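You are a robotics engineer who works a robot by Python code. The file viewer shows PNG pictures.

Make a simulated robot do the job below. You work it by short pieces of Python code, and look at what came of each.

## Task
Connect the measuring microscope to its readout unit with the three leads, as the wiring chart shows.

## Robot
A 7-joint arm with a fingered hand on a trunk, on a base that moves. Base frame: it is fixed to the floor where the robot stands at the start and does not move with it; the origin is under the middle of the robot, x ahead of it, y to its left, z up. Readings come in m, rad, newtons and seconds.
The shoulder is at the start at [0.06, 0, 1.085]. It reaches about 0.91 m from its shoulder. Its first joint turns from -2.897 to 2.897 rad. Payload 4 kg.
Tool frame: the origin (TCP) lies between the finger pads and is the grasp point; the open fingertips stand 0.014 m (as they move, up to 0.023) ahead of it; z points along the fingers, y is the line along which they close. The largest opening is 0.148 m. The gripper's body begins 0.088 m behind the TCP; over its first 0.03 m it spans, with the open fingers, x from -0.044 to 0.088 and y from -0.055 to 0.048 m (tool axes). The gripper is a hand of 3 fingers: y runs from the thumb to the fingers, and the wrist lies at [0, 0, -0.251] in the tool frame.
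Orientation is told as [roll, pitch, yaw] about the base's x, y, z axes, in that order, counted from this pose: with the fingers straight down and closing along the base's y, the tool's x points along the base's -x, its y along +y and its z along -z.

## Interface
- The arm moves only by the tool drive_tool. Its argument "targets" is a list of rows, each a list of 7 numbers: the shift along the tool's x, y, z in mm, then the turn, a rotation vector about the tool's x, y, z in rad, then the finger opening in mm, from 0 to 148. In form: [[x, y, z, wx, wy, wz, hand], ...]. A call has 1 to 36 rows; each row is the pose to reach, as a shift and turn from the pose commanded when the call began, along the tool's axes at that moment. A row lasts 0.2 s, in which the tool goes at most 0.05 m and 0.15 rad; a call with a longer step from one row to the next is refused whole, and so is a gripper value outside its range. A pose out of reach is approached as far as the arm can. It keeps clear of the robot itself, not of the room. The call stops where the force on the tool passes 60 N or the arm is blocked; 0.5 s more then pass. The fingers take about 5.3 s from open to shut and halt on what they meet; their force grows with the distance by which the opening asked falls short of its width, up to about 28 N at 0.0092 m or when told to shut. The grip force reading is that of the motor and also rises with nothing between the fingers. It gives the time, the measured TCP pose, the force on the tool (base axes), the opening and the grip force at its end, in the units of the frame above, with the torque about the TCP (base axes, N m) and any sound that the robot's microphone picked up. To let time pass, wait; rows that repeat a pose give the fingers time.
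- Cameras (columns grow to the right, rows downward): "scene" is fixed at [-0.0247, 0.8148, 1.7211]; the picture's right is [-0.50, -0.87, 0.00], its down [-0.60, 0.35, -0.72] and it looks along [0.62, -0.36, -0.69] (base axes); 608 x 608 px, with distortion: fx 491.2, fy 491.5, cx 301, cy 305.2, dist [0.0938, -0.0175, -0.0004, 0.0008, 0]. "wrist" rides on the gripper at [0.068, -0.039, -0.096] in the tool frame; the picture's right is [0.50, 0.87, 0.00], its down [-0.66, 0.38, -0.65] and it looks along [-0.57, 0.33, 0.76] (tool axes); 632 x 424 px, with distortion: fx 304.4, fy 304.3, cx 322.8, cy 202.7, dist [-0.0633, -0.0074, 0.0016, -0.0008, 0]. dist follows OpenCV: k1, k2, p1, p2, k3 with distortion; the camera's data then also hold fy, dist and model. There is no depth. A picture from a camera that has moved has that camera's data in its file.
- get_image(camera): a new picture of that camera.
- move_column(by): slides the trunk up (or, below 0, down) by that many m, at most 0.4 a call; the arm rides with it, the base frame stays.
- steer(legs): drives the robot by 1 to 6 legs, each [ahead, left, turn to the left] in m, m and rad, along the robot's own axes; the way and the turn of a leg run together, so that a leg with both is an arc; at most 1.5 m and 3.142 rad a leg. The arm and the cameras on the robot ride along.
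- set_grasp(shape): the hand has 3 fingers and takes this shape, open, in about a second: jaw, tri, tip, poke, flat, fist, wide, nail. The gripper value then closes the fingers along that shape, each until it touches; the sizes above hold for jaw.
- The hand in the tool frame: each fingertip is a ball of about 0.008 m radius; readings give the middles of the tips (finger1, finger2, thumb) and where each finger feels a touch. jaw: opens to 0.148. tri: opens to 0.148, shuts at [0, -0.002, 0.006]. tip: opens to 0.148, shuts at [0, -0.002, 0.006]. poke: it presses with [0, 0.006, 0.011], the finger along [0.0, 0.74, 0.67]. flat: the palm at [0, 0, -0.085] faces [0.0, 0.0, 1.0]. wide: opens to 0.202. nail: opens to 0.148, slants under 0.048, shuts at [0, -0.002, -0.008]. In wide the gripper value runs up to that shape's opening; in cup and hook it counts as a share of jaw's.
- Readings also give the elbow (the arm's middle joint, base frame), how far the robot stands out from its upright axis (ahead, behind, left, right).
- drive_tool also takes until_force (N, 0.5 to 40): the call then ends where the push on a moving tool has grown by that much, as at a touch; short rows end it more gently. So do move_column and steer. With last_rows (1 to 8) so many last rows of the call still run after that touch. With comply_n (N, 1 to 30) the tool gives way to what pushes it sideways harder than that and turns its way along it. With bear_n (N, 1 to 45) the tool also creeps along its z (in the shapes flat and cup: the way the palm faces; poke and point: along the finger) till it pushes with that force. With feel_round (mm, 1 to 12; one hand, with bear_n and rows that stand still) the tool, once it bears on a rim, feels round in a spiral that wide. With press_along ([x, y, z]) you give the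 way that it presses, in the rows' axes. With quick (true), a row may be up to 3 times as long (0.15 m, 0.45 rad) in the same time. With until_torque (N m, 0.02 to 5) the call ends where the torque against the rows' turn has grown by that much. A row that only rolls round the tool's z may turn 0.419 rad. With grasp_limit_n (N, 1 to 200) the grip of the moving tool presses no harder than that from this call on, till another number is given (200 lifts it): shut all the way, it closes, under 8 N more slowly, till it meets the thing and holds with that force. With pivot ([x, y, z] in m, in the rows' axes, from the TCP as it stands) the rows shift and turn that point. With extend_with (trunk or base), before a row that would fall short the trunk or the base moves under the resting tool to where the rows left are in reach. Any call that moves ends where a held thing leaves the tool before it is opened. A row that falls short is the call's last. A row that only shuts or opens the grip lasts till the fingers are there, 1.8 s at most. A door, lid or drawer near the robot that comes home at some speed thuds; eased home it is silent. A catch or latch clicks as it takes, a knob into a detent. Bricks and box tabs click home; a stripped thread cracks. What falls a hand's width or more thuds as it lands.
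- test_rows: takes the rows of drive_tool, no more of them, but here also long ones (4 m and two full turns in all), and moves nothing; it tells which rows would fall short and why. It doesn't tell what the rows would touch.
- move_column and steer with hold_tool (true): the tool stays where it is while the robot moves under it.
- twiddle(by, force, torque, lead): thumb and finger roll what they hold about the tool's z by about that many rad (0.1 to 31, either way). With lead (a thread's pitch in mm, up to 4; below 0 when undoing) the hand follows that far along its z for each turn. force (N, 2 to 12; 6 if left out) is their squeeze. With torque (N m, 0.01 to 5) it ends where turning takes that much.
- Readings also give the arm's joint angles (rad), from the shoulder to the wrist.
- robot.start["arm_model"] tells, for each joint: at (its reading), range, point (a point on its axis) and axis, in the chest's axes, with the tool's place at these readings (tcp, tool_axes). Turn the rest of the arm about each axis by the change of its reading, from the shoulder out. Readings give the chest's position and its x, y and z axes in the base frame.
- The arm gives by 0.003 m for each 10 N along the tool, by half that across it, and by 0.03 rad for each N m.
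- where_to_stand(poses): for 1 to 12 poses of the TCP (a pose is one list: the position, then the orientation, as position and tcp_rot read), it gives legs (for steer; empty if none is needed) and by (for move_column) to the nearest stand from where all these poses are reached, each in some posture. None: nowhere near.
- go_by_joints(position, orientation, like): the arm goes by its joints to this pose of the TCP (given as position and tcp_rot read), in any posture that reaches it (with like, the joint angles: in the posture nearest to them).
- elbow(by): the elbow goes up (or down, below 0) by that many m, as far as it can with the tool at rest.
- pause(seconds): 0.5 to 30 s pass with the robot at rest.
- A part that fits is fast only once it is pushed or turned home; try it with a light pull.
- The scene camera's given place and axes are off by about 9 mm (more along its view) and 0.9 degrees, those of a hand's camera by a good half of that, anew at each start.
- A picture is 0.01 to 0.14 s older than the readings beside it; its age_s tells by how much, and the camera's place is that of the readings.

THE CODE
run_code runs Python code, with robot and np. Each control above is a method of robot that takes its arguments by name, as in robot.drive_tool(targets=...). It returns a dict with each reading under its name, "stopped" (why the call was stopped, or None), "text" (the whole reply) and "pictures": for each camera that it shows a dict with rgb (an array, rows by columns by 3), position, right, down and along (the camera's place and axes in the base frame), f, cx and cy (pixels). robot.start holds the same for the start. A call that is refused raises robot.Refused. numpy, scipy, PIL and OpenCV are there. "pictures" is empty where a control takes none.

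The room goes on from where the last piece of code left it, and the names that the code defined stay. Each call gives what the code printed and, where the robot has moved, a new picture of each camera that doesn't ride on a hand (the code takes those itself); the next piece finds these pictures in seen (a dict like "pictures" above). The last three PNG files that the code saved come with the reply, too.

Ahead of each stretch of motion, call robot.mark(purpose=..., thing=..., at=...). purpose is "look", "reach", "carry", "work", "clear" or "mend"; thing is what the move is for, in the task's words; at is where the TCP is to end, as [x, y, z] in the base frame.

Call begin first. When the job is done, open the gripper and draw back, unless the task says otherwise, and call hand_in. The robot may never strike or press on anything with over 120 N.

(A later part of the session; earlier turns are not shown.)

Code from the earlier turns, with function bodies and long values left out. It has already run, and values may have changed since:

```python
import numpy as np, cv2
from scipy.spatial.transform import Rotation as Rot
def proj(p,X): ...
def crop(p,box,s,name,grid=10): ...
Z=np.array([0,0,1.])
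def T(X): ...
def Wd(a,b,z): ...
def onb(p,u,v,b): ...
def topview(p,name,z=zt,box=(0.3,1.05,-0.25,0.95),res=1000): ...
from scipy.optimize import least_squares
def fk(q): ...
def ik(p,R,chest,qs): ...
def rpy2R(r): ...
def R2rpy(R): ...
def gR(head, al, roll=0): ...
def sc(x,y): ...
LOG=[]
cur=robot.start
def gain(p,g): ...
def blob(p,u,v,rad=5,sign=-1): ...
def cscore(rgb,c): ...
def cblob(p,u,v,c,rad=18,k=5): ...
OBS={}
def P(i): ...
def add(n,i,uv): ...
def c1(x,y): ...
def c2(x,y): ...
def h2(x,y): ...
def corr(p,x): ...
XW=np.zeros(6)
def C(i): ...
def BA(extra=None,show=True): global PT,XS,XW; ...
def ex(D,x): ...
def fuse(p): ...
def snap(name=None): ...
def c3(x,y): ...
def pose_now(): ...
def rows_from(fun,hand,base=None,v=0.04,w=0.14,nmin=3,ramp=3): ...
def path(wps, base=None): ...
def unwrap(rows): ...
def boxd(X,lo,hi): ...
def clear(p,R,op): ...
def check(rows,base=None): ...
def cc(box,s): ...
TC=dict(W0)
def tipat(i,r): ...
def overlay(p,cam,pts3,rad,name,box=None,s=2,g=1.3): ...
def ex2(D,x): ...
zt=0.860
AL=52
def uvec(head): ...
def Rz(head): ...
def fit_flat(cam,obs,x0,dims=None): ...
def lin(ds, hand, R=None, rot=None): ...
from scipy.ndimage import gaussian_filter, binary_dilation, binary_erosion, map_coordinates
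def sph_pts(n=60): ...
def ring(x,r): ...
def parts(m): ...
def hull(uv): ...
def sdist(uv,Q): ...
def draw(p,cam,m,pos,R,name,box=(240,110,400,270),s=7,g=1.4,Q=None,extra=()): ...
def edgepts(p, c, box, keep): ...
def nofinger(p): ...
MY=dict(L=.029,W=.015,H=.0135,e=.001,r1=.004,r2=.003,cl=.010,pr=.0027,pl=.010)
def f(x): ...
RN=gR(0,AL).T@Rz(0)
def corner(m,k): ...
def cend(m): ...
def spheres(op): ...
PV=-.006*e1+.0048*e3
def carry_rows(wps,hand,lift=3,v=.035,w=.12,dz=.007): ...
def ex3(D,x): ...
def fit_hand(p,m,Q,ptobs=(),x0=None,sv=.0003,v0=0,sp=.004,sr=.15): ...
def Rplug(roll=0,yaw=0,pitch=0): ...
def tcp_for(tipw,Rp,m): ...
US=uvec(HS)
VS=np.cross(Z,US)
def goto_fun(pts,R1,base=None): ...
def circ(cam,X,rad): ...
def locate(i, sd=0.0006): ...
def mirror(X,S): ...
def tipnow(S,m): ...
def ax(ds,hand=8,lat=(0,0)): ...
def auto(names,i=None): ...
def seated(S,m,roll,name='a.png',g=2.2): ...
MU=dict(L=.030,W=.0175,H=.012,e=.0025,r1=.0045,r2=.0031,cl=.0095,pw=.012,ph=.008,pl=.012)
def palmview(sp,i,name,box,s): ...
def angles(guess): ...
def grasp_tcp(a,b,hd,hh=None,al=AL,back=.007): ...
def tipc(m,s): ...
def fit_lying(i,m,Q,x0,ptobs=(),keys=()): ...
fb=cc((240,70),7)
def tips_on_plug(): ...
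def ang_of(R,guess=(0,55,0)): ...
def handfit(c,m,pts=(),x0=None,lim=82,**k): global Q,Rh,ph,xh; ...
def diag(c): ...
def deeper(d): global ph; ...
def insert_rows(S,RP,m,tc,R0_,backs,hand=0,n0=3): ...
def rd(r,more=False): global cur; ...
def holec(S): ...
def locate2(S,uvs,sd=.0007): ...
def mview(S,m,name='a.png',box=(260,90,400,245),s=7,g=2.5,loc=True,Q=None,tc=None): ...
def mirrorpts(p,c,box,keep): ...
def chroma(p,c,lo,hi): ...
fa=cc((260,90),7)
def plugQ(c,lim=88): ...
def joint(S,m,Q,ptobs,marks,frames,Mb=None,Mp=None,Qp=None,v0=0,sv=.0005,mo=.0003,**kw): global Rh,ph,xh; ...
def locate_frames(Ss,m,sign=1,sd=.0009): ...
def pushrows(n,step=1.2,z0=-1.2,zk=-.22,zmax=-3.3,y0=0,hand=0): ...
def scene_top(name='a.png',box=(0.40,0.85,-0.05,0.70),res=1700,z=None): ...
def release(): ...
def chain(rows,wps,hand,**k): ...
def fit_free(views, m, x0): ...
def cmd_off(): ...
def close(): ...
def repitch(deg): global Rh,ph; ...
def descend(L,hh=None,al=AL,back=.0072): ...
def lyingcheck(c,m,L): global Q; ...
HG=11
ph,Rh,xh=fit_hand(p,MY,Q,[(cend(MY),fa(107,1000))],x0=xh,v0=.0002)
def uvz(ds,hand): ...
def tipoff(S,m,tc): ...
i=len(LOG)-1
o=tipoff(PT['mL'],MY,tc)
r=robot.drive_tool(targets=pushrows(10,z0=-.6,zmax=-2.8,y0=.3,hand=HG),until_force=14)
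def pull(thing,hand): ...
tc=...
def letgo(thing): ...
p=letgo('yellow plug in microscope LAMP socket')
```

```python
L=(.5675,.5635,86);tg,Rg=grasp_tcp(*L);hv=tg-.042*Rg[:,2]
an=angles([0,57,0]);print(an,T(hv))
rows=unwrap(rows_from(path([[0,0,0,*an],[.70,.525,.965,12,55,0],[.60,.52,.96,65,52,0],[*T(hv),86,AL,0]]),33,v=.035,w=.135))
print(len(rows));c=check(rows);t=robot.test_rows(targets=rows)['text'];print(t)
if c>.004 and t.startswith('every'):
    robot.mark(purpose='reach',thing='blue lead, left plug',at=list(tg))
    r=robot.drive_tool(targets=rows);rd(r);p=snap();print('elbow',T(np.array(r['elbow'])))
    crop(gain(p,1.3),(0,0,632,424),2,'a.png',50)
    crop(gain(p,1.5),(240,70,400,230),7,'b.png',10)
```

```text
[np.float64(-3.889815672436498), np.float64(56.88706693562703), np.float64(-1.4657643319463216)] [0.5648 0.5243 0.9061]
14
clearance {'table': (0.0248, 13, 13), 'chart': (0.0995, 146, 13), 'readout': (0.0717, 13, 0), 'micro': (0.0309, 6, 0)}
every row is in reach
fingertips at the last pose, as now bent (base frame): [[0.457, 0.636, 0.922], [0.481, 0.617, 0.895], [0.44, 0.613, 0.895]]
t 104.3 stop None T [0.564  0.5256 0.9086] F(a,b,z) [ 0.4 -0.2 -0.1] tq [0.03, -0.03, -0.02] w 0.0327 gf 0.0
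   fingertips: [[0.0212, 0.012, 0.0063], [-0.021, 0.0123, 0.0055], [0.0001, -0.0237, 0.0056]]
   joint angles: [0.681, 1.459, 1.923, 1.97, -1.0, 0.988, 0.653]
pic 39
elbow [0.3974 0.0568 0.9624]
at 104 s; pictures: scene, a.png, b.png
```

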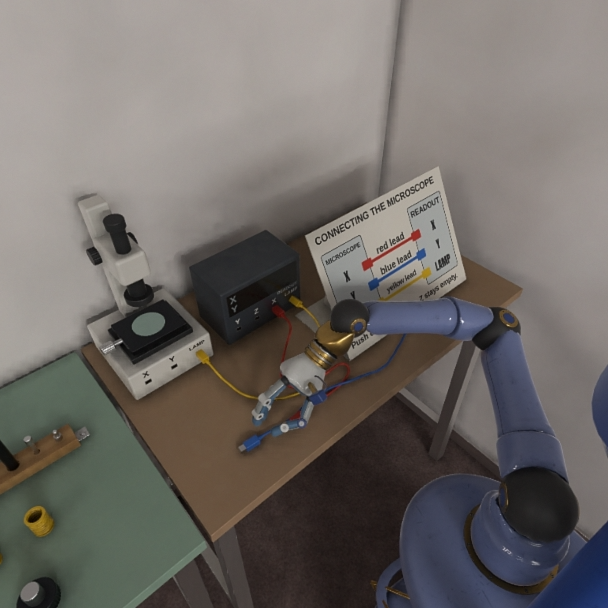

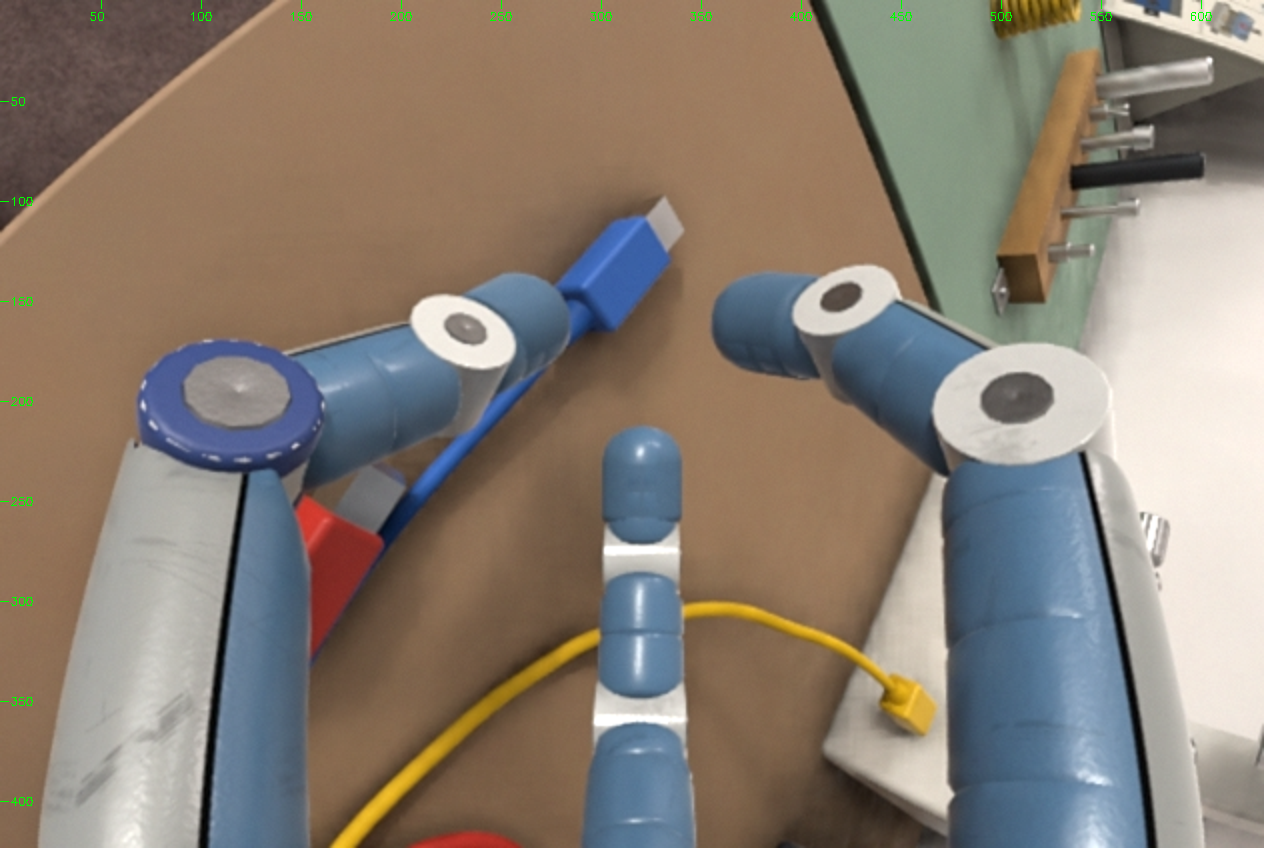

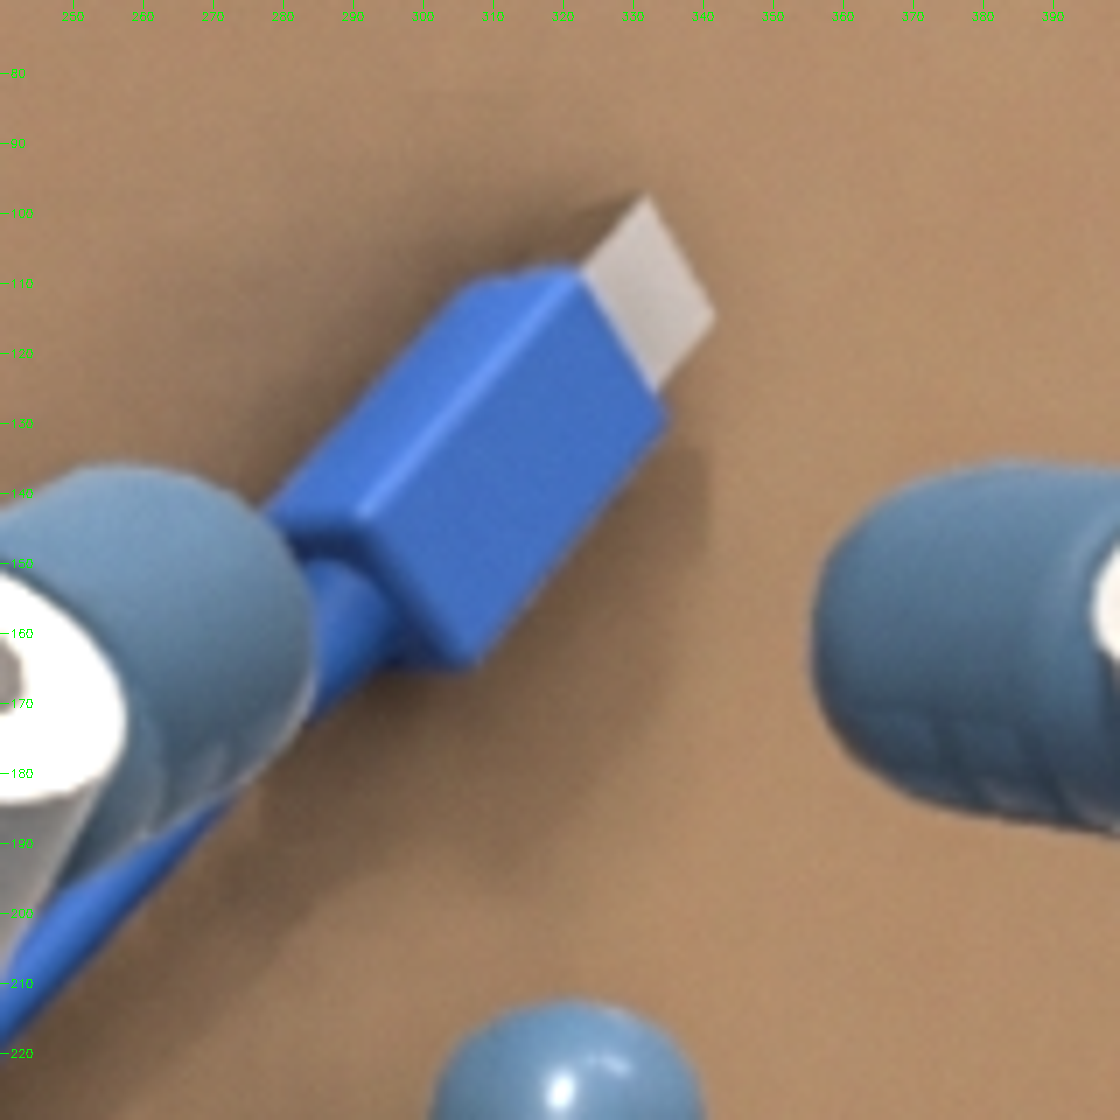

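```python
def cscore(rgb,c):
    f=rgb.astype(np.float32);R_,G_,B_=f[...,0],f[...,1],f[...,2];s=R_+G_+B_+10
    return {'r':(R_-G_)/s-0.27,'y':(G_-B_)/s-0.19,'b':(B_-G_)/s-0.155}[c]
def edgepts(p,c,box,keep):
    w=cv2.resize(p['rgb'][box[1]:box[3],box[0]:box[2]].astype(np.float32),None,fx=6,fy=6,interpolation=cv2.INTER_CUBIC)
    s={'y':w[...,1]-w[...,2],'r':w[...,0]-w[...,1],'b':w[...,2]-w[...,1]}[c];s=gaussian_filter(s,2)
    k=np.ones((31,31),np.uint8);hi=cv2.dilate(s,k);lo=cv2.erode(s,k)
    m0=cv2.morphologyEx((cscore(w,c)>0).astype(np.uint8),cv2.MORPH_OPEN,np.ones((11,11),np.uint8))>0;band=binary_dilation(m0,iterations=12)&~binary_erosion(m0,iterations=9)
    m=np.where(band,s>(hi+lo)/2,m0).astype(np.uint8)
    cs,_=cv2.findContours(m,cv2.RETR_EXTERNAL,cv2.CHAIN_APPROX_NONE);Q=np.concatenate([c_[::8,0] for c_ in cs if len(c_)>150]);Q=(Q+.5)/6-.5+box[:2]
    return np.array([q for q in Q if keep(*q)])
def nofinger(p):
    f=p['rgb'].astype(float);m=(f[...,2]>f[...,0]+6)&(f[...,1]>f[...,0])&(f[...,2]<1.45*f[...,1])
    m=binary_dilation(binary_erosion(m,iterations=2),iterations=6)
    return lambda u,v:not m[int(round(v)),int(round(u))]
i=len(LOG)-1;kk=nofinger(p);Q=edgepts(p,'b',(270,95,350,180),lambda u,v:kk(u,v) and v<170 and not(u<287 and v>142))
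L,_=fit_lying(i,MU,Q,L,[(lambda m:tipc(m,1),fb(647,192)),(lambda m:tipc(m,-1),fb(717,316))])
draw(p,C(i),MU,Wd(L[0],L[1],zt+.007),Rz(L[2]),'c.png',box=(240,70,400,230),Q=Q)
dc=cmd_off()
def descend(L,hh=None,al=AL,back=.0072,dc=np.zeros(3)):
    tg,Rg=grasp_tcp(*L,hh=hh,al=al,back=back);p0,R0_=pose_now();p0=p0+dc;base=(p0,R0_)
    rows=rows_from(goto_fun([tg+[0,0,.014]-.008*uvec(L[2]),tg+[0,0,.003]],Rg,base),31,base,v=.005,w=.03,ramp=1);check(rows,base)
    for z in np.arange(.002,-.0041,-.0007): rows.append([*(float(x) for x in R0_.T@(tg+[0,0,z]-p0)*1000),*rows[-1][3:6],27.])
    r=robot.drive_tool(targets=rows,until_force=2.5);rd(r);p=snap();print('aim',T(tg),'is',T(p['tcp']),Rot.from_matrix(p['R']@Rg.T).as_rotvec(degrees=True),'elbow',T(np.array(r['elbow'])));return p
def close(c,m):
    global Q,ph,Rh,xh
    r=robot.drive_tool(targets=lin([(0,0,-.5),(0,0,-.9),(0,0,-1.1),(0,0,-1.2)],[23,20,17,14]));rd(r);p=snap()
    Q=plugQ(c);ph,Rh,xh=fit_hand(p,m,Q);tips_on_plug();draw(p,corr(TC,XW),m,ph,Rh,'b.png',Q=Q);return p
if abs(L[0]-.5675)<.004 and abs(L[1]-.5635)<.004 and abs(L[2]-86)<5:
    p=descend(L,dc=.5*dc);d=lyingcheck('b',MU,L)
    if cur['stopped'] and 5.5<d[0]<9 and abs(d[1])<1.5 and d[2]>-4.5: p=close('b',MU)
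```

```text
lying [0.5665 0.5642] 85.9 {} bias 0.07 cost 2.9 96
commanded minus measured [-0.057  -1.0059 -0.4829]
clearance {'table': (0.0023, 13, 8), 'chart': (0.1004, 146, 0), 'readout': (0.1908, 9, 0), 'micro': (0.189, 9, 8)}
t 107.7 stop stopped in row 14: the force on the tool changed by as much as was asked; the commanded pose now lies on the row's line, as far along as the tool got T [0.5663 0.5564 0.8804] F(a,b,z) [ 0.5 -0.3  1.9] tq [0.03, 0.02, 0.01] w 0.0266 gf 0.0
   fingertips: [[0.018, 0.0116, 0.0071], [-0.0193, 0.0103, 0.0056], [-0.0002, -0.0205, 0.0057]]
   touch: [-, -, [-0.0056, -0.0215, 0.0152]]
   joint angles: [0.616, 1.454, 1.843, 1.986, -1.086, 0.897, 0.712]
pic 40
aim [0.5661 0.5579 0.8803] is [0.5667 0.5564 0.8813] [-0.0345 -0.2792 -0.2858] elbow [0.4119 0.0737 0.9652]
lying [0.566  0.5638] 85.2 {} bias 0.08 cost 4.0 88
plug centre from pinch [ 8.1784  1.3531 -3.5354]
t 109.2 stop None T [0.5673 0.5576 0.8798] F(a,b,z) [ 0.9 -0.5 -0.1] tq [0.03, -0.01, -0.01] w 0.0187 gf 10.3
   fingertips: [[0.0046, 0.0035, -0.0003], [-0.0107, 0.009, 0.0052], [-0.0003, -0.015, 0.0046]]
   touch: [[-0.0013, 0.0045, 0.0087], [-0.0094, 0.0044, 0.0053], [-0.0022, -0.0099, 0.0034]]
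   joint angles: [0.614, 1.454, 1.841, 1.986, -1.087, 0.895, 0.71]
pic 41
shift mm [ 2.2  0.2 -0.2] roll,pitch(down+),yaw deg [-5.2  3.2  2.6] sd [0.3 0.3 0.4] [1.3 1.3 0.8] bias 0.03 cost 3.2 64 tip [35.3  1.4 -1.7]
tips on plug [[-6.0, -2.1, 15.2], [-8.0, -13.3, 2.4], [-9.1, 12.8, 2.7]]
at 109 s; pictures: scene, c.png, a.png, b.png
```

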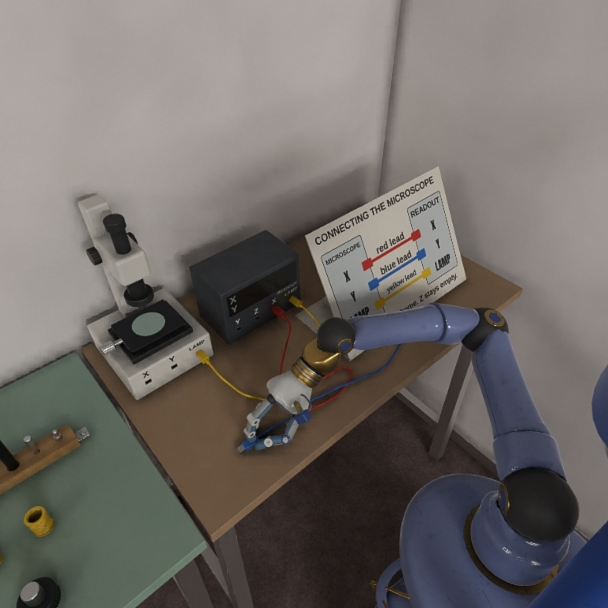

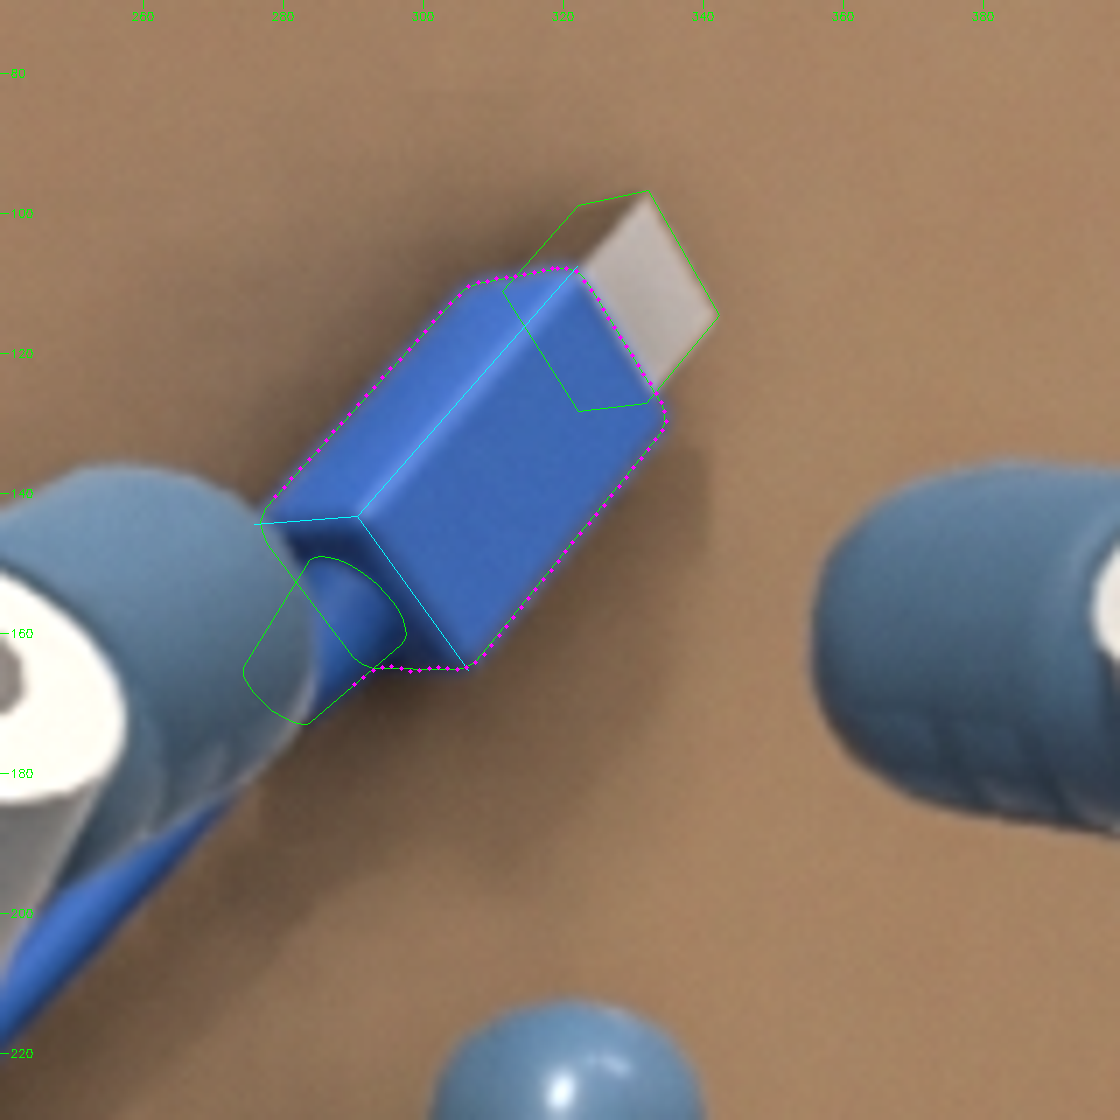

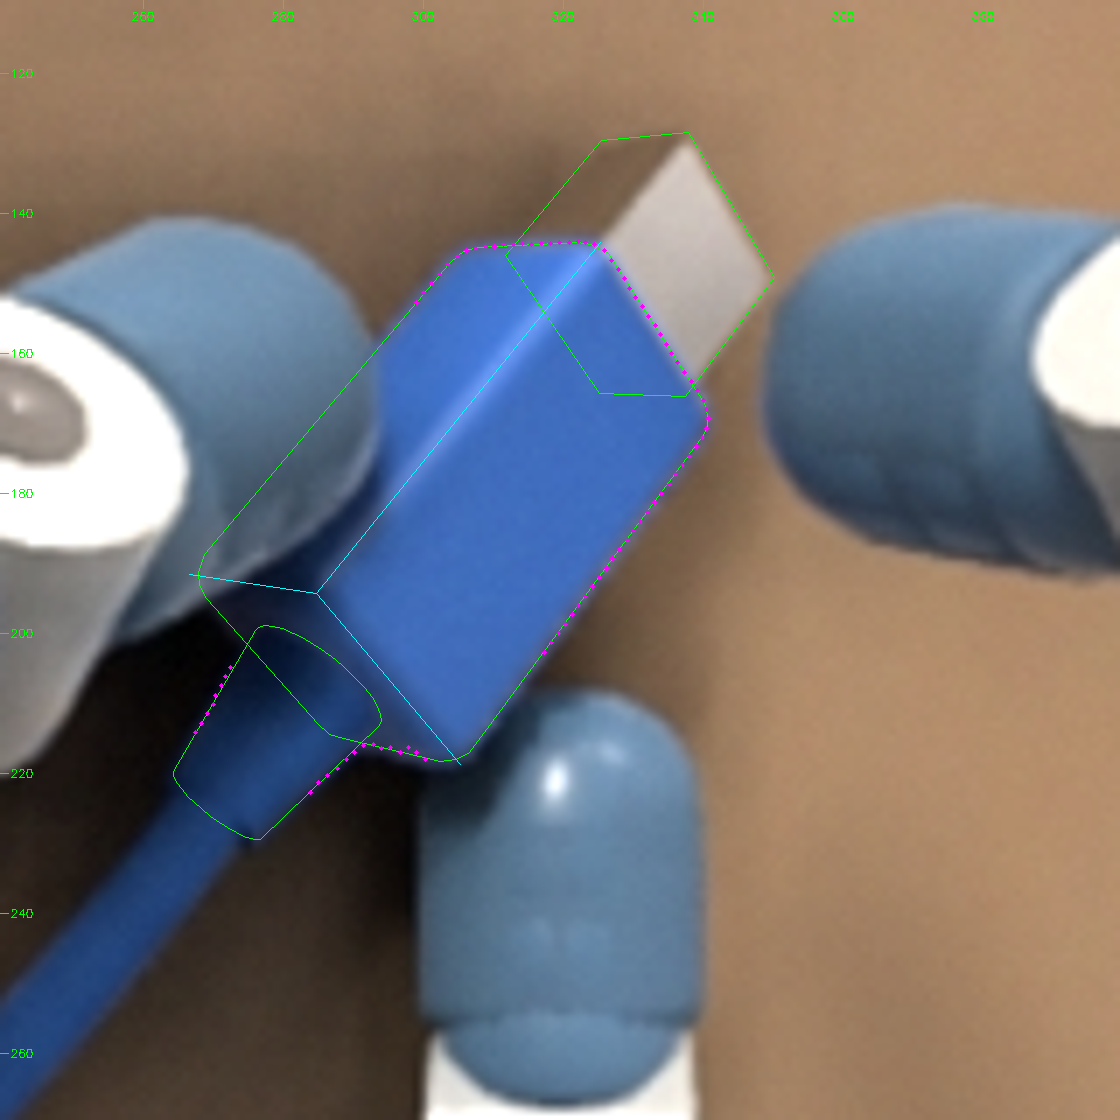

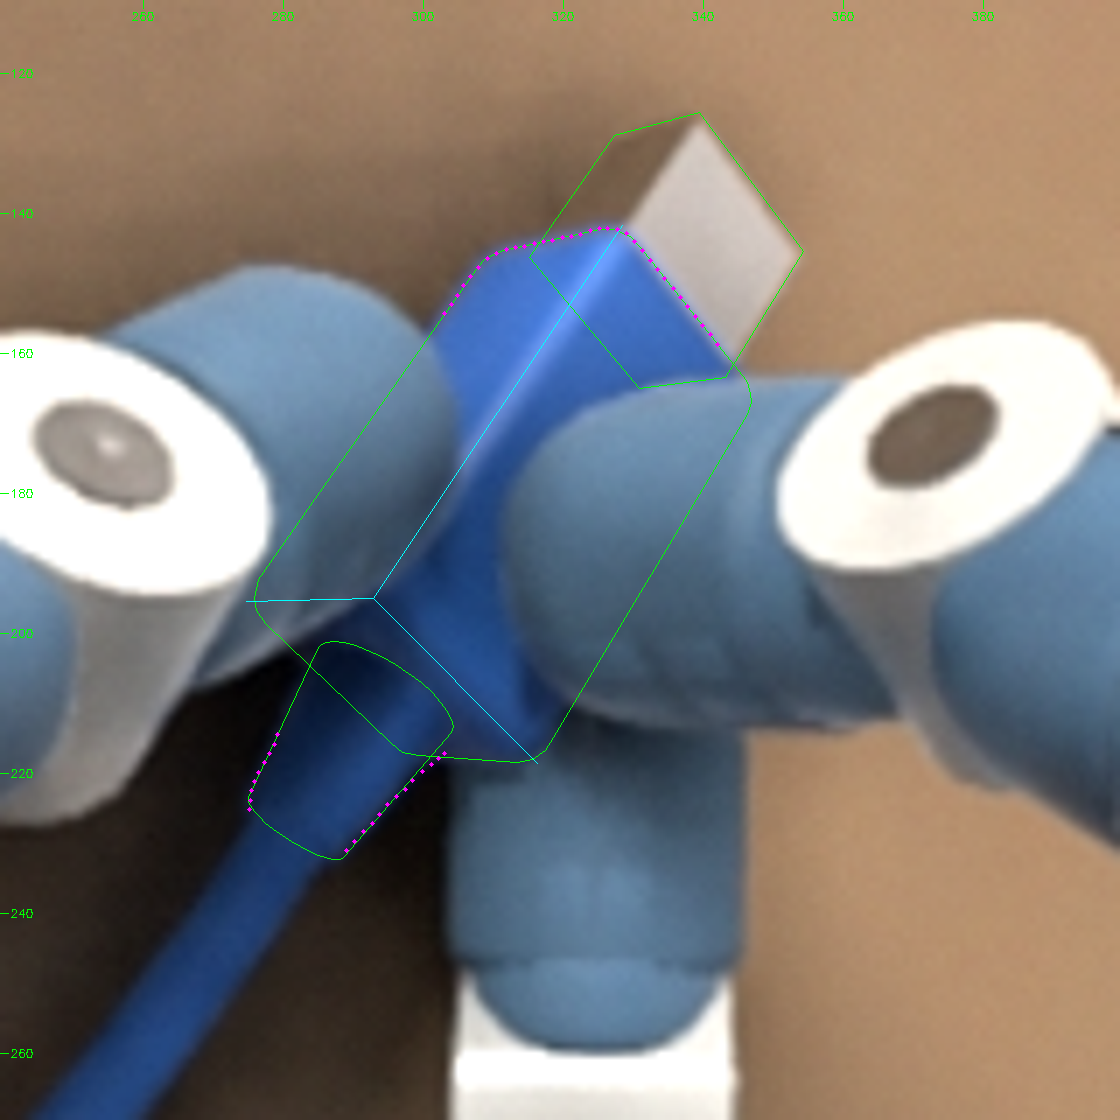

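```python
HG=9
def setprior(pitch,yaw=2.5,roll=-1,back=.008,down=.0035):
    global ph,Rh
    Rh=RN@Rot.from_rotvec(np.radians([roll,pitch,yaw])).as_matrix();ph=PV+Rh@[back,0,-down]
setprior(7,back=.0085)
RP=Rplug(0,0,0);p1,R1=tcp_for(PT['mY']-.007*US,RP,MU);a1=ang_of(R1);print(T(p1),a1)
an=angles([86,52,0])
rows=carry_rows([[0,0,0,*an],[.545,.565,.965,90,52,0],[.46,.62,.97,98,53,0],[.435,.705,.955,100,54,0],[.53,.70,.985,75,55,0],[.66,.64,.97,28,57,0],[.725,.595,.925,*a1],[*T(p1),*a1]],HG,v=.033)
print(len(rows));c=check(rows[3:]);t=robot.test_rows(targets=rows)['text'];print(t)
def arrive(c,m,S,g=1.3):
    global Q,ph,Rh,xh,tc
    p=snap();print('elbow',T(np.array(cur['elbow'])))
    crop(gain(p,g*.9),(0,0,632,424),2,'c.png',50)
    Q=plugQ(c);ph,Rh,xh=fit_hand(p,m,Q,x0=xh,v0=.0002);tips_on_plug();tc=mview(S,m,loc=False,Q=Q,g=g,box=(260,90,400,255))
    crop(gain(p,g*1.3),(260,90,400,255),7,'b.png',10);return p
if c>.004 and t.startswith('every'):
    robot.mark(purpose='carry',thing='blue lead plug to microscope Y socket',at=list(p1))
    r=robot.drive_tool(targets=rows);rd(r);p=arrive('b',MU,PT['mY'])
```

```text
[0.7637 0.5891 0.9088] [np.float64(-2.8830881900346506), np.float64(58.976871406372986), np.float64(-1.1497221853455704)]
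30
clearance {'table': (0.0311, 12, 26), 'chart': (0.1163, 146, 0), 'readout': (0.121, 11, 26), 'micro': (0.0306, 5, 26)}
every row is in reach
fingertips at the last pose, as now bent (base frame): [[0.646, 0.716, 0.913], [0.647, 0.704, 0.901], [0.642, 0.731, 0.899]]
t 115.9 stop None T [0.7622 0.5901 0.909 ] F(a,b,z) [-0.5 -0.6  0.1] tq [-0.02, -0.03, 0.0] w 0.0187 gf 28.5
   fingertips: [[0.0018, 0.0024, 0.0003], [-0.012, 0.0067, 0.0045], [-0.0005, -0.0137, 0.0042]]
   touch: [[0.0003, -0.0018, 0.0084], [-0.01, 0.0033, 0.0038], [-0.0022, -0.0111, 0.0039]]
   joint angles: [-0.229, 0.757, 0.941, 1.576, -1.82, 1.033, 2.84]
pic 42
elbow [0.399  0.325  1.1446]
shift mm [ 0.6  0.4 -1.9] roll,pitch(down+),yaw deg [0.8 9.5 1.4] sd [0.4 0.3 0.5] [1.3 1.6 1.2] bias -0.37 cost 1.9 59 tip [33.4  1.  -6.3]
tips on plug [[-7.2, -1.2, 13.7], [-8.5, -11.9, 3.2], [-8.3, 11.5, 2.9]]
tip-hole [-9.3  1.1 -1.8] roll,pitch,yaw [ 2.   2.6 -1. ]
at 116 s; pictures: scene, c.png, a.png, b.png
```

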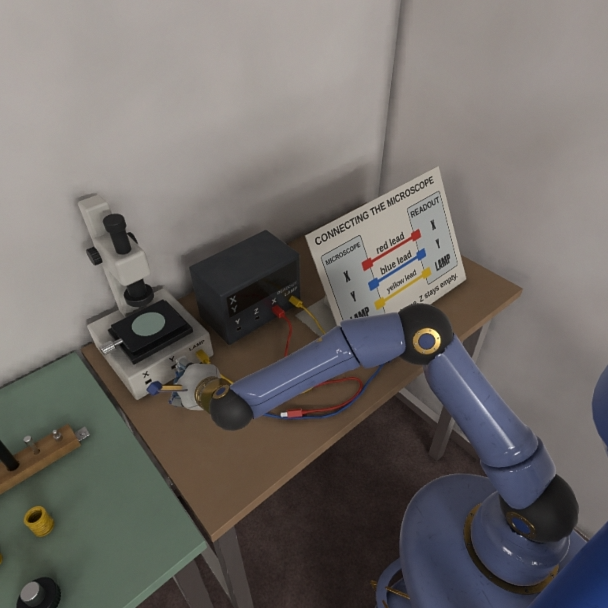

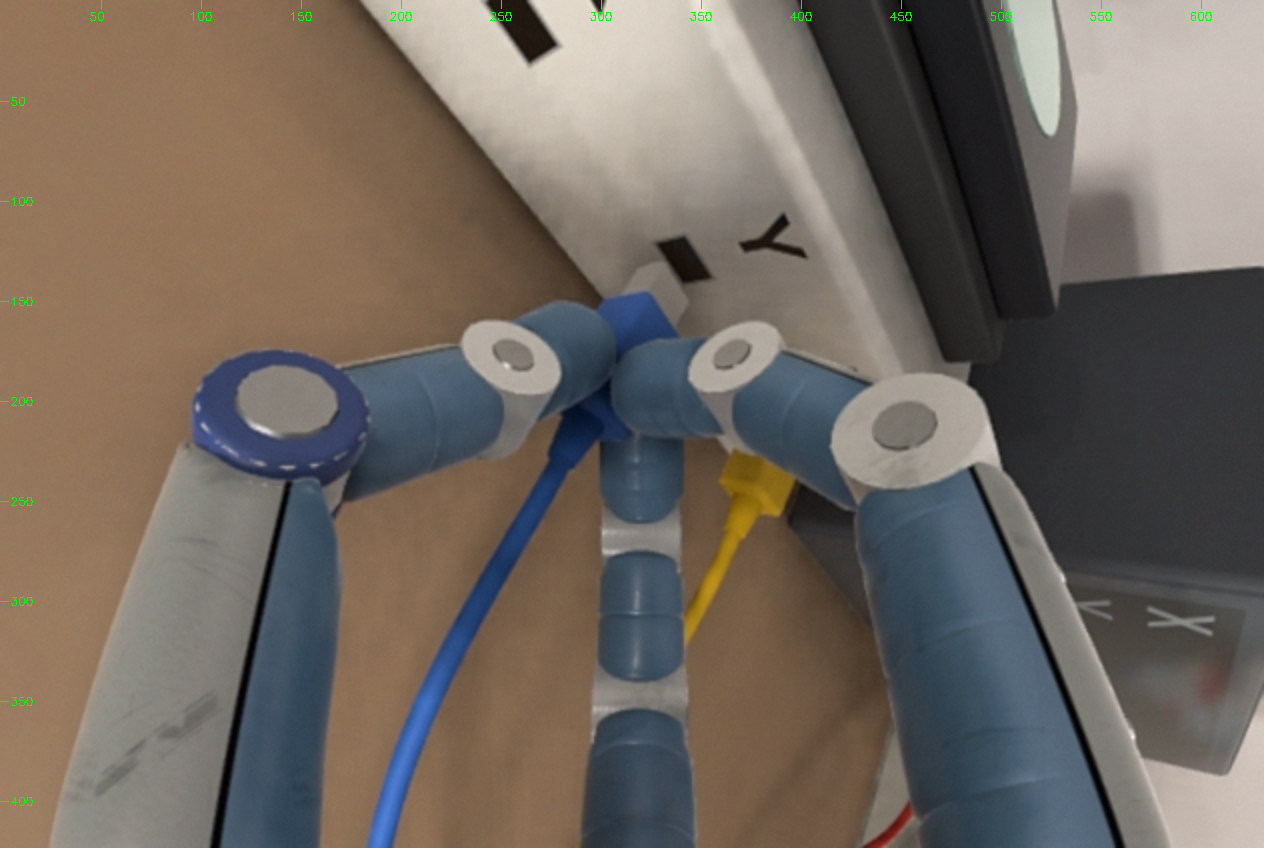

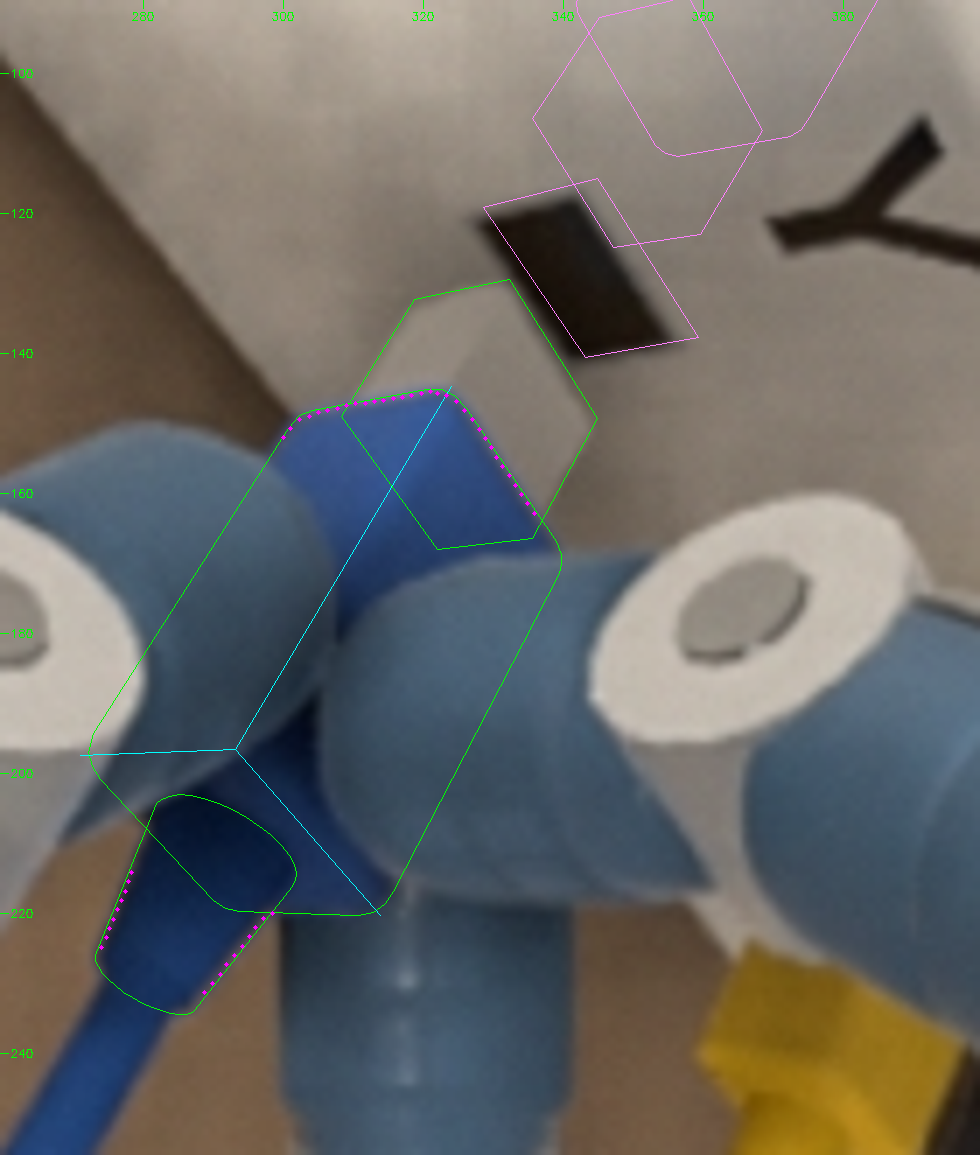

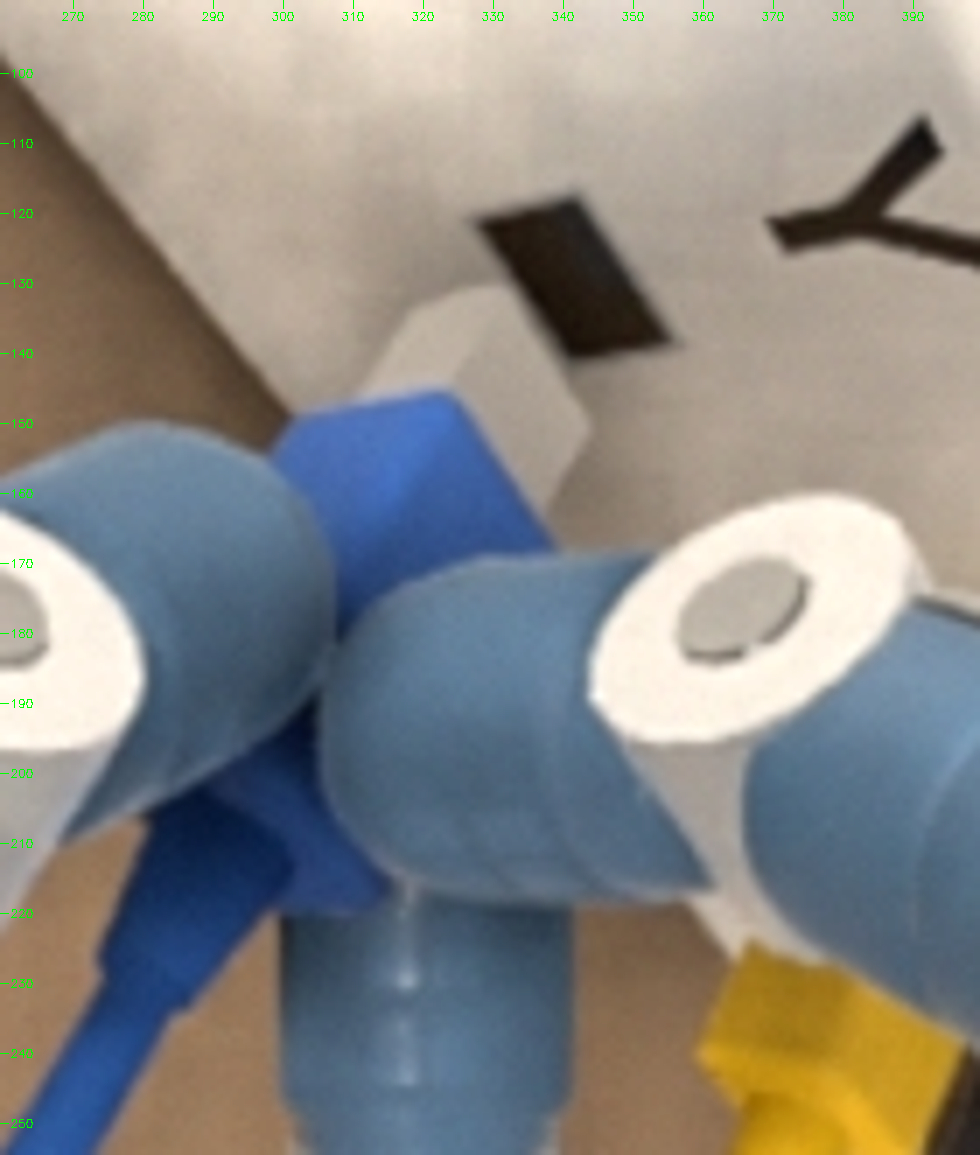

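```python
i=len(LOG)-1;add('mY',i,diag([fa(475,220),fa(580,198),fa(676,343),fa(570,360)]))
def ex4(D,x): 
    m=T(D['mX'])+T(D['mL'])-2*T(D['mY']);r_=T(D['rY'])+T(D['rX'])-2*T(D['rZ'])
    return np.r_[ex3(D,x),m[:2]/.0003,r_[:2]/.0003]
BA(ex4,show=False)
for n in('mX','mY','mL','rY'): print(n,T(PT[n]),{i:(proj(C(i),PT[n])[0]-uv).round(1).tolist() for i,uv in OBS[n].items()})
Q=np.r_[Q,[fa(310,912),fa(340,912)]]
tc=joint(PT['mY'],MU,Q,[(cend(MU),fa(143,993))],[(PT['mY'],OBS['mY'][i])],[],Qp=[fa(*q) for q in[(380,362),(400,330),(430,303),(470,290),(520,305),(545,350),(575,400),(575,460),(560,487)]],v0=-.2,sv=.0004,g=1.6)
```

```text
XW [-0.0013 -0.0059 -0.0007  0.002  -0.0023  0.0074] sd [0.0011 0.0009 0.0011 0.0003 0.0005 0.0004]
XS [-0.0023 -0.0089  0.0113  0.0037  0.0076 -0.0052] cost 26.134781556868777 305
mX [0.8063 0.6493 0.8975] {'s': [0.1, 0.0], 0: [-0.1, 0.3], 1: [-0.2, -0.4], 2: [0.4, -0.0]}
mY [0.8059 0.5891 0.8975] {'s': [0.1, -0.0], 0: [-0.1, 0.2], 1: [-0.2, -0.4], 2: [0.4, -0.1], 42: [1.3, -0.5]}
mL [0.8055 0.5289 0.8977] {'s': [0.1, -0.0], 0: [-0.1, 0.3], 1: [-0.2, -0.4], 2: [0.4, -0.1], 26: [0.3, 0.4], 33: [-0.7, -0.3]}
rY [0.8055 0.4218 0.8978] {'s': [-0.0, -0.1], 0: [0.2, 0.4], 1: [-0.5, -0.3], 2: [0.3, -0.1], 26: [0.3, 0.3]}
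in hand [ 1.6 -0.8 -3.8] [0.5 8.6 2.1] bias 0.1 tcp shift [ 0.4 -0.1  0.5] cost 504.6 72
tips on plug [[-8.3, 0.1, 15.5], [-9.9, -10.6, 5.0], [-9.4, 12.8, 4.8]]
tip-hole [-7.2 -0.1 -2.4] roll,pitch,yaw [ 1.6  1.7 -0.3]
at 116 s; pictures: a.png
```

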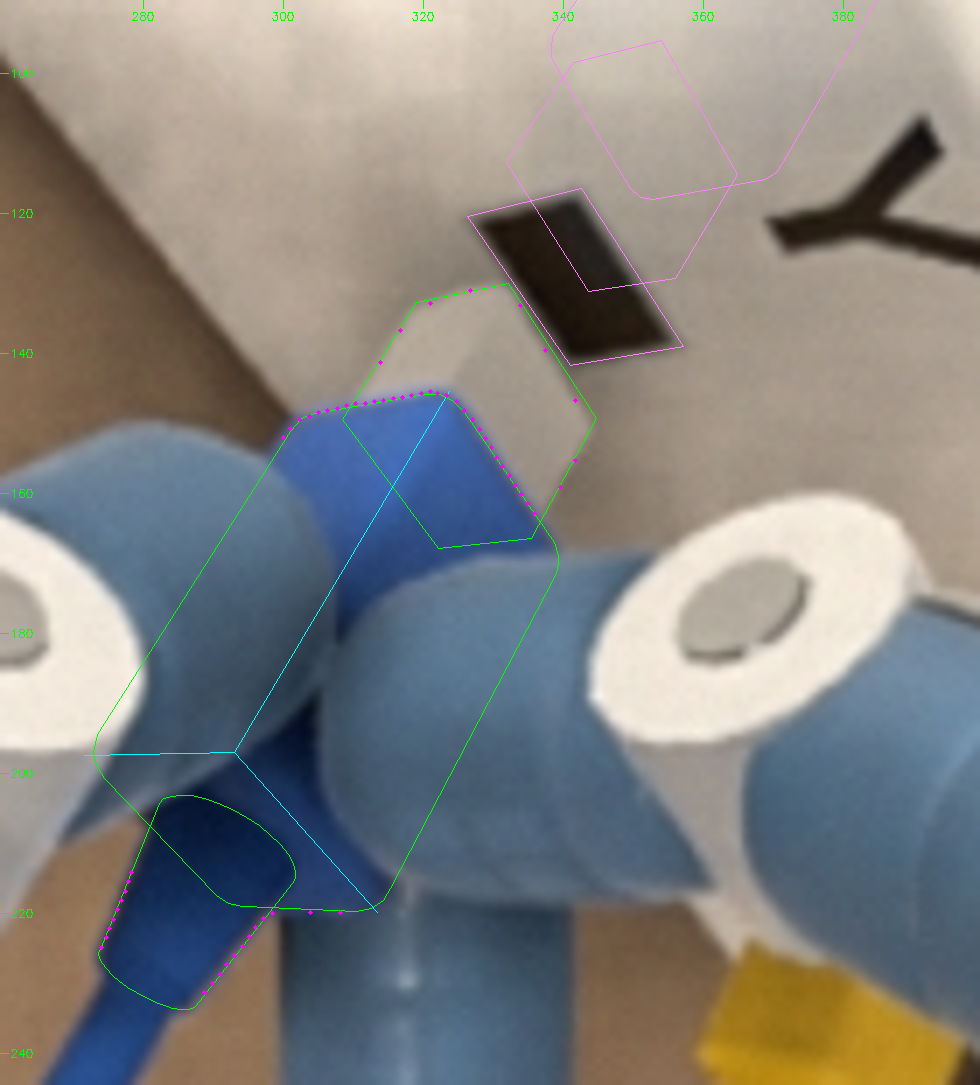

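```python
tc=joint(PT['mY'],MU,Q,[(cend(MU),fa(143,993))],[(PT['mY'],OBS['mY'][i])],[],Qp=[fa(*q) for q in[(380,362),(400,330),(430,303),(470,290),(520,305),(545,350),(575,400),(575,460),(560,487)]],v0=-.0002,sv=.0004,g=1.6)
def rectify(i,tc,S,box=(-.012,.012,.012,.034),res=.00025):
    cam=C(i);cam['position']=cam['position']+tc-LOG[i]['tcp']
    vv,zz=np.meshgrid(np.arange(box[0],box[1],res),np.arange(box[2],box[3],res));uv=proj(cam,(S+vv[...,None]*VS+zz[...,None]*Z).reshape(-1,3))
    g=map_coordinates(gaussian_filter(LOG[i]['rgb'].astype(float).mean(2),.7),[uv[:,1],uv[:,0]],order=1).reshape(vv.shape);g=g-gaussian_filter(g,12);return g/g.std()
def track(S,ref):
    # TCP place from the socket's label, relative to the reference picture
    i=len(LOG)-1;g0=rectify(ref[0],ref[1],S);t0=LOG[i]['tcp'];c=C(i)
    b=min((((rectify(i,t0+x,S)-g0)**2).mean(),k) for k,x in enumerate(G:=[(a*c['right']+b*c['down'])/1000 for a in np.arange(-2.1,2.2,.7) for b in np.arange(-2.1,2.2,.7)]))
    s=least_squares(lambda x:np.r_[(rectify(i,t0+x/1000,S)-g0).ravel()*.2,x/.7],G[b[1]]*1000,diff_step=None,x_scale=1)
    print('track shift',T(s.x).round(1),'cost',round(s.cost,1));return t0+s.x/1000
REF=(i,tc.copy())
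RP=Rplug(0,0,.5);p1,R1=tcp_for(PT['mY']-.0035*US+.0002*Z,RP,MU)
rows=rows_from(goto_fun([p1],R1,(tc,p['R'])),HG,(tc,p['R']),v=.003,w=.03,ramp=1,nmin=2);check(rows)
robot.mark(purpose='work',thing='push blue plug home in microscope Y socket',at=list(p1+.015*US))
r=robot.drive_tool(targets=rows);rd(r);p=snap()
tc=mview(PT['mY'],MU,tc=track(PT['mY'],REF),g=1.6);crop(gain(p,1.8),(290,100,390,175),12,'c.png',10)
```

```text
Traceback (most recent call last):
  File "code76", line 9
SyntaxError: assignment expression cannot be used in a comprehension iterable expression
at 116 s; pictures: none, as the robot has not moved
```

```python
tc=joint(PT['mY'],MU,Q,[(cend(MU),fa(143,993))],[(PT['mY'],OBS['mY'][i])],[],Qp=[fa(*q) for q in[(380,362),(400,330),(430,303),(470,290),(520,305),(545,350),(575,400),(575,460),(560,487)]],v0=-.0002,sv=.0004,g=1.6)
def rectify(i,tc,S,box=(-.012,.012,.012,.034),res=.00025):
    cam=C(i);cam['position']=cam['position']+tc-LOG[i]['tcp']
    vv,zz=np.meshgrid(np.arange(box[0],box[1],res),np.arange(box[2],box[3],res));uv=proj(cam,(S+vv[...,None]*VS+zz[...,None]*Z).reshape(-1,3))
    g=map_coordinates(gaussian_filter(LOG[i]['rgb'].astype(float).mean(2),.7),[uv[:,1],uv[:,0]],order=1).reshape(vv.shape);g=g-gaussian_filter(g,12);return g/g.std()
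def track(S,ref):
    i=len(LOG)-1;g0=rectify(ref[0],ref[1],S);t0=LOG[i]['tcp'];c=C(i)
    G=[(a*c['right']+b*c['down'])/1000 for a in np.arange(-2.1,2.2,.7) for b in np.arange(-2.1,2.2,.7)]
    b=min((((rectify(i,t0+x,S)-g0)**2).mean(),k) for k,x in enumerate(G))
    s=least_squares(lambda x:np.r_[(rectify(i,t0+x/1000,S)-g0).ravel()*.2,x/.7],G[b[1]]*1000)
    print('track shift',T(s.x).round(1),'cost',round(s.cost,1));return t0+s.x/1000
REF=(i,tc.copy())
RP=Rplug(0,0,.5);p1,R1=tcp_for(PT['mY']-.0035*US+.0002*Z,RP,MU)
rows=rows_from(goto_fun([p1],R1,(tc,p['R'])),HG,(tc,p['R']),v=.003,w=.03,ramp=1,nmin=2);check(rows)
robot.mark(purpose='work',thing='push blue plug home in microscope Y socket',at=list(p1+.015*US))
r=robot.drive_tool(targets=rows);rd(r);p=snap()
tc=mview(PT['mY'],MU,tc=track(PT['mY'],REF),g=1.6);crop(gain(p,1.8),(290,100,390,175),12,'c.png',10)
```

```text
in hand [ 0.7  0.2 -2.2] [0.5 9.8 1.2] bias -0.2 tcp shift [ 0.4 -0.1  0.5] cost 6.1 72
tips on plug [[-7.5, -1.1, 13.9], [-8.7, -11.8, 3.4], [-8.5, 11.6, 3.1]]
tip-hole [-8.2  0.5 -1.4] roll,pitch,yaw [ 1.7  2.9 -1.2]
clearance {'table': (0.0313, 19, 1), 'chart': (0.2697, 64, 1), 'readout': (0.1191, 11, 1), 'micro': (0.028, 5, 1)}
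t 116.8 stop None T [0.767  0.5873 0.9088] F(a,b,z) [-0.2 -0.3 -0.1] tq [-0.02, 0.0, -0.02] w 0.0192 gf 27.9
   fingertips: [[0.0018, 0.0024, 0.0003], [-0.012, 0.0067, 0.0045], [-0.0005, -0.0137, 0.0042]]
   touch: [[-0.0001, -0.0019, 0.0071], [-0.0101, 0.0028, 0.0034], [-0.0026, -0.0105, 0.0036]]
   joint angles: [-0.23, 0.756, 0.92, 1.595, -1.874, 1.026, 2.854]
pic 43
track shift [-0.3 -0.1 -0.4] cost 2.2
tip-hole [-3.9 -1.9 -0.6] roll,pitch,yaw [-0.   0.8 -0.2]
at 117 s; pictures: scene, a.png, c.png
```

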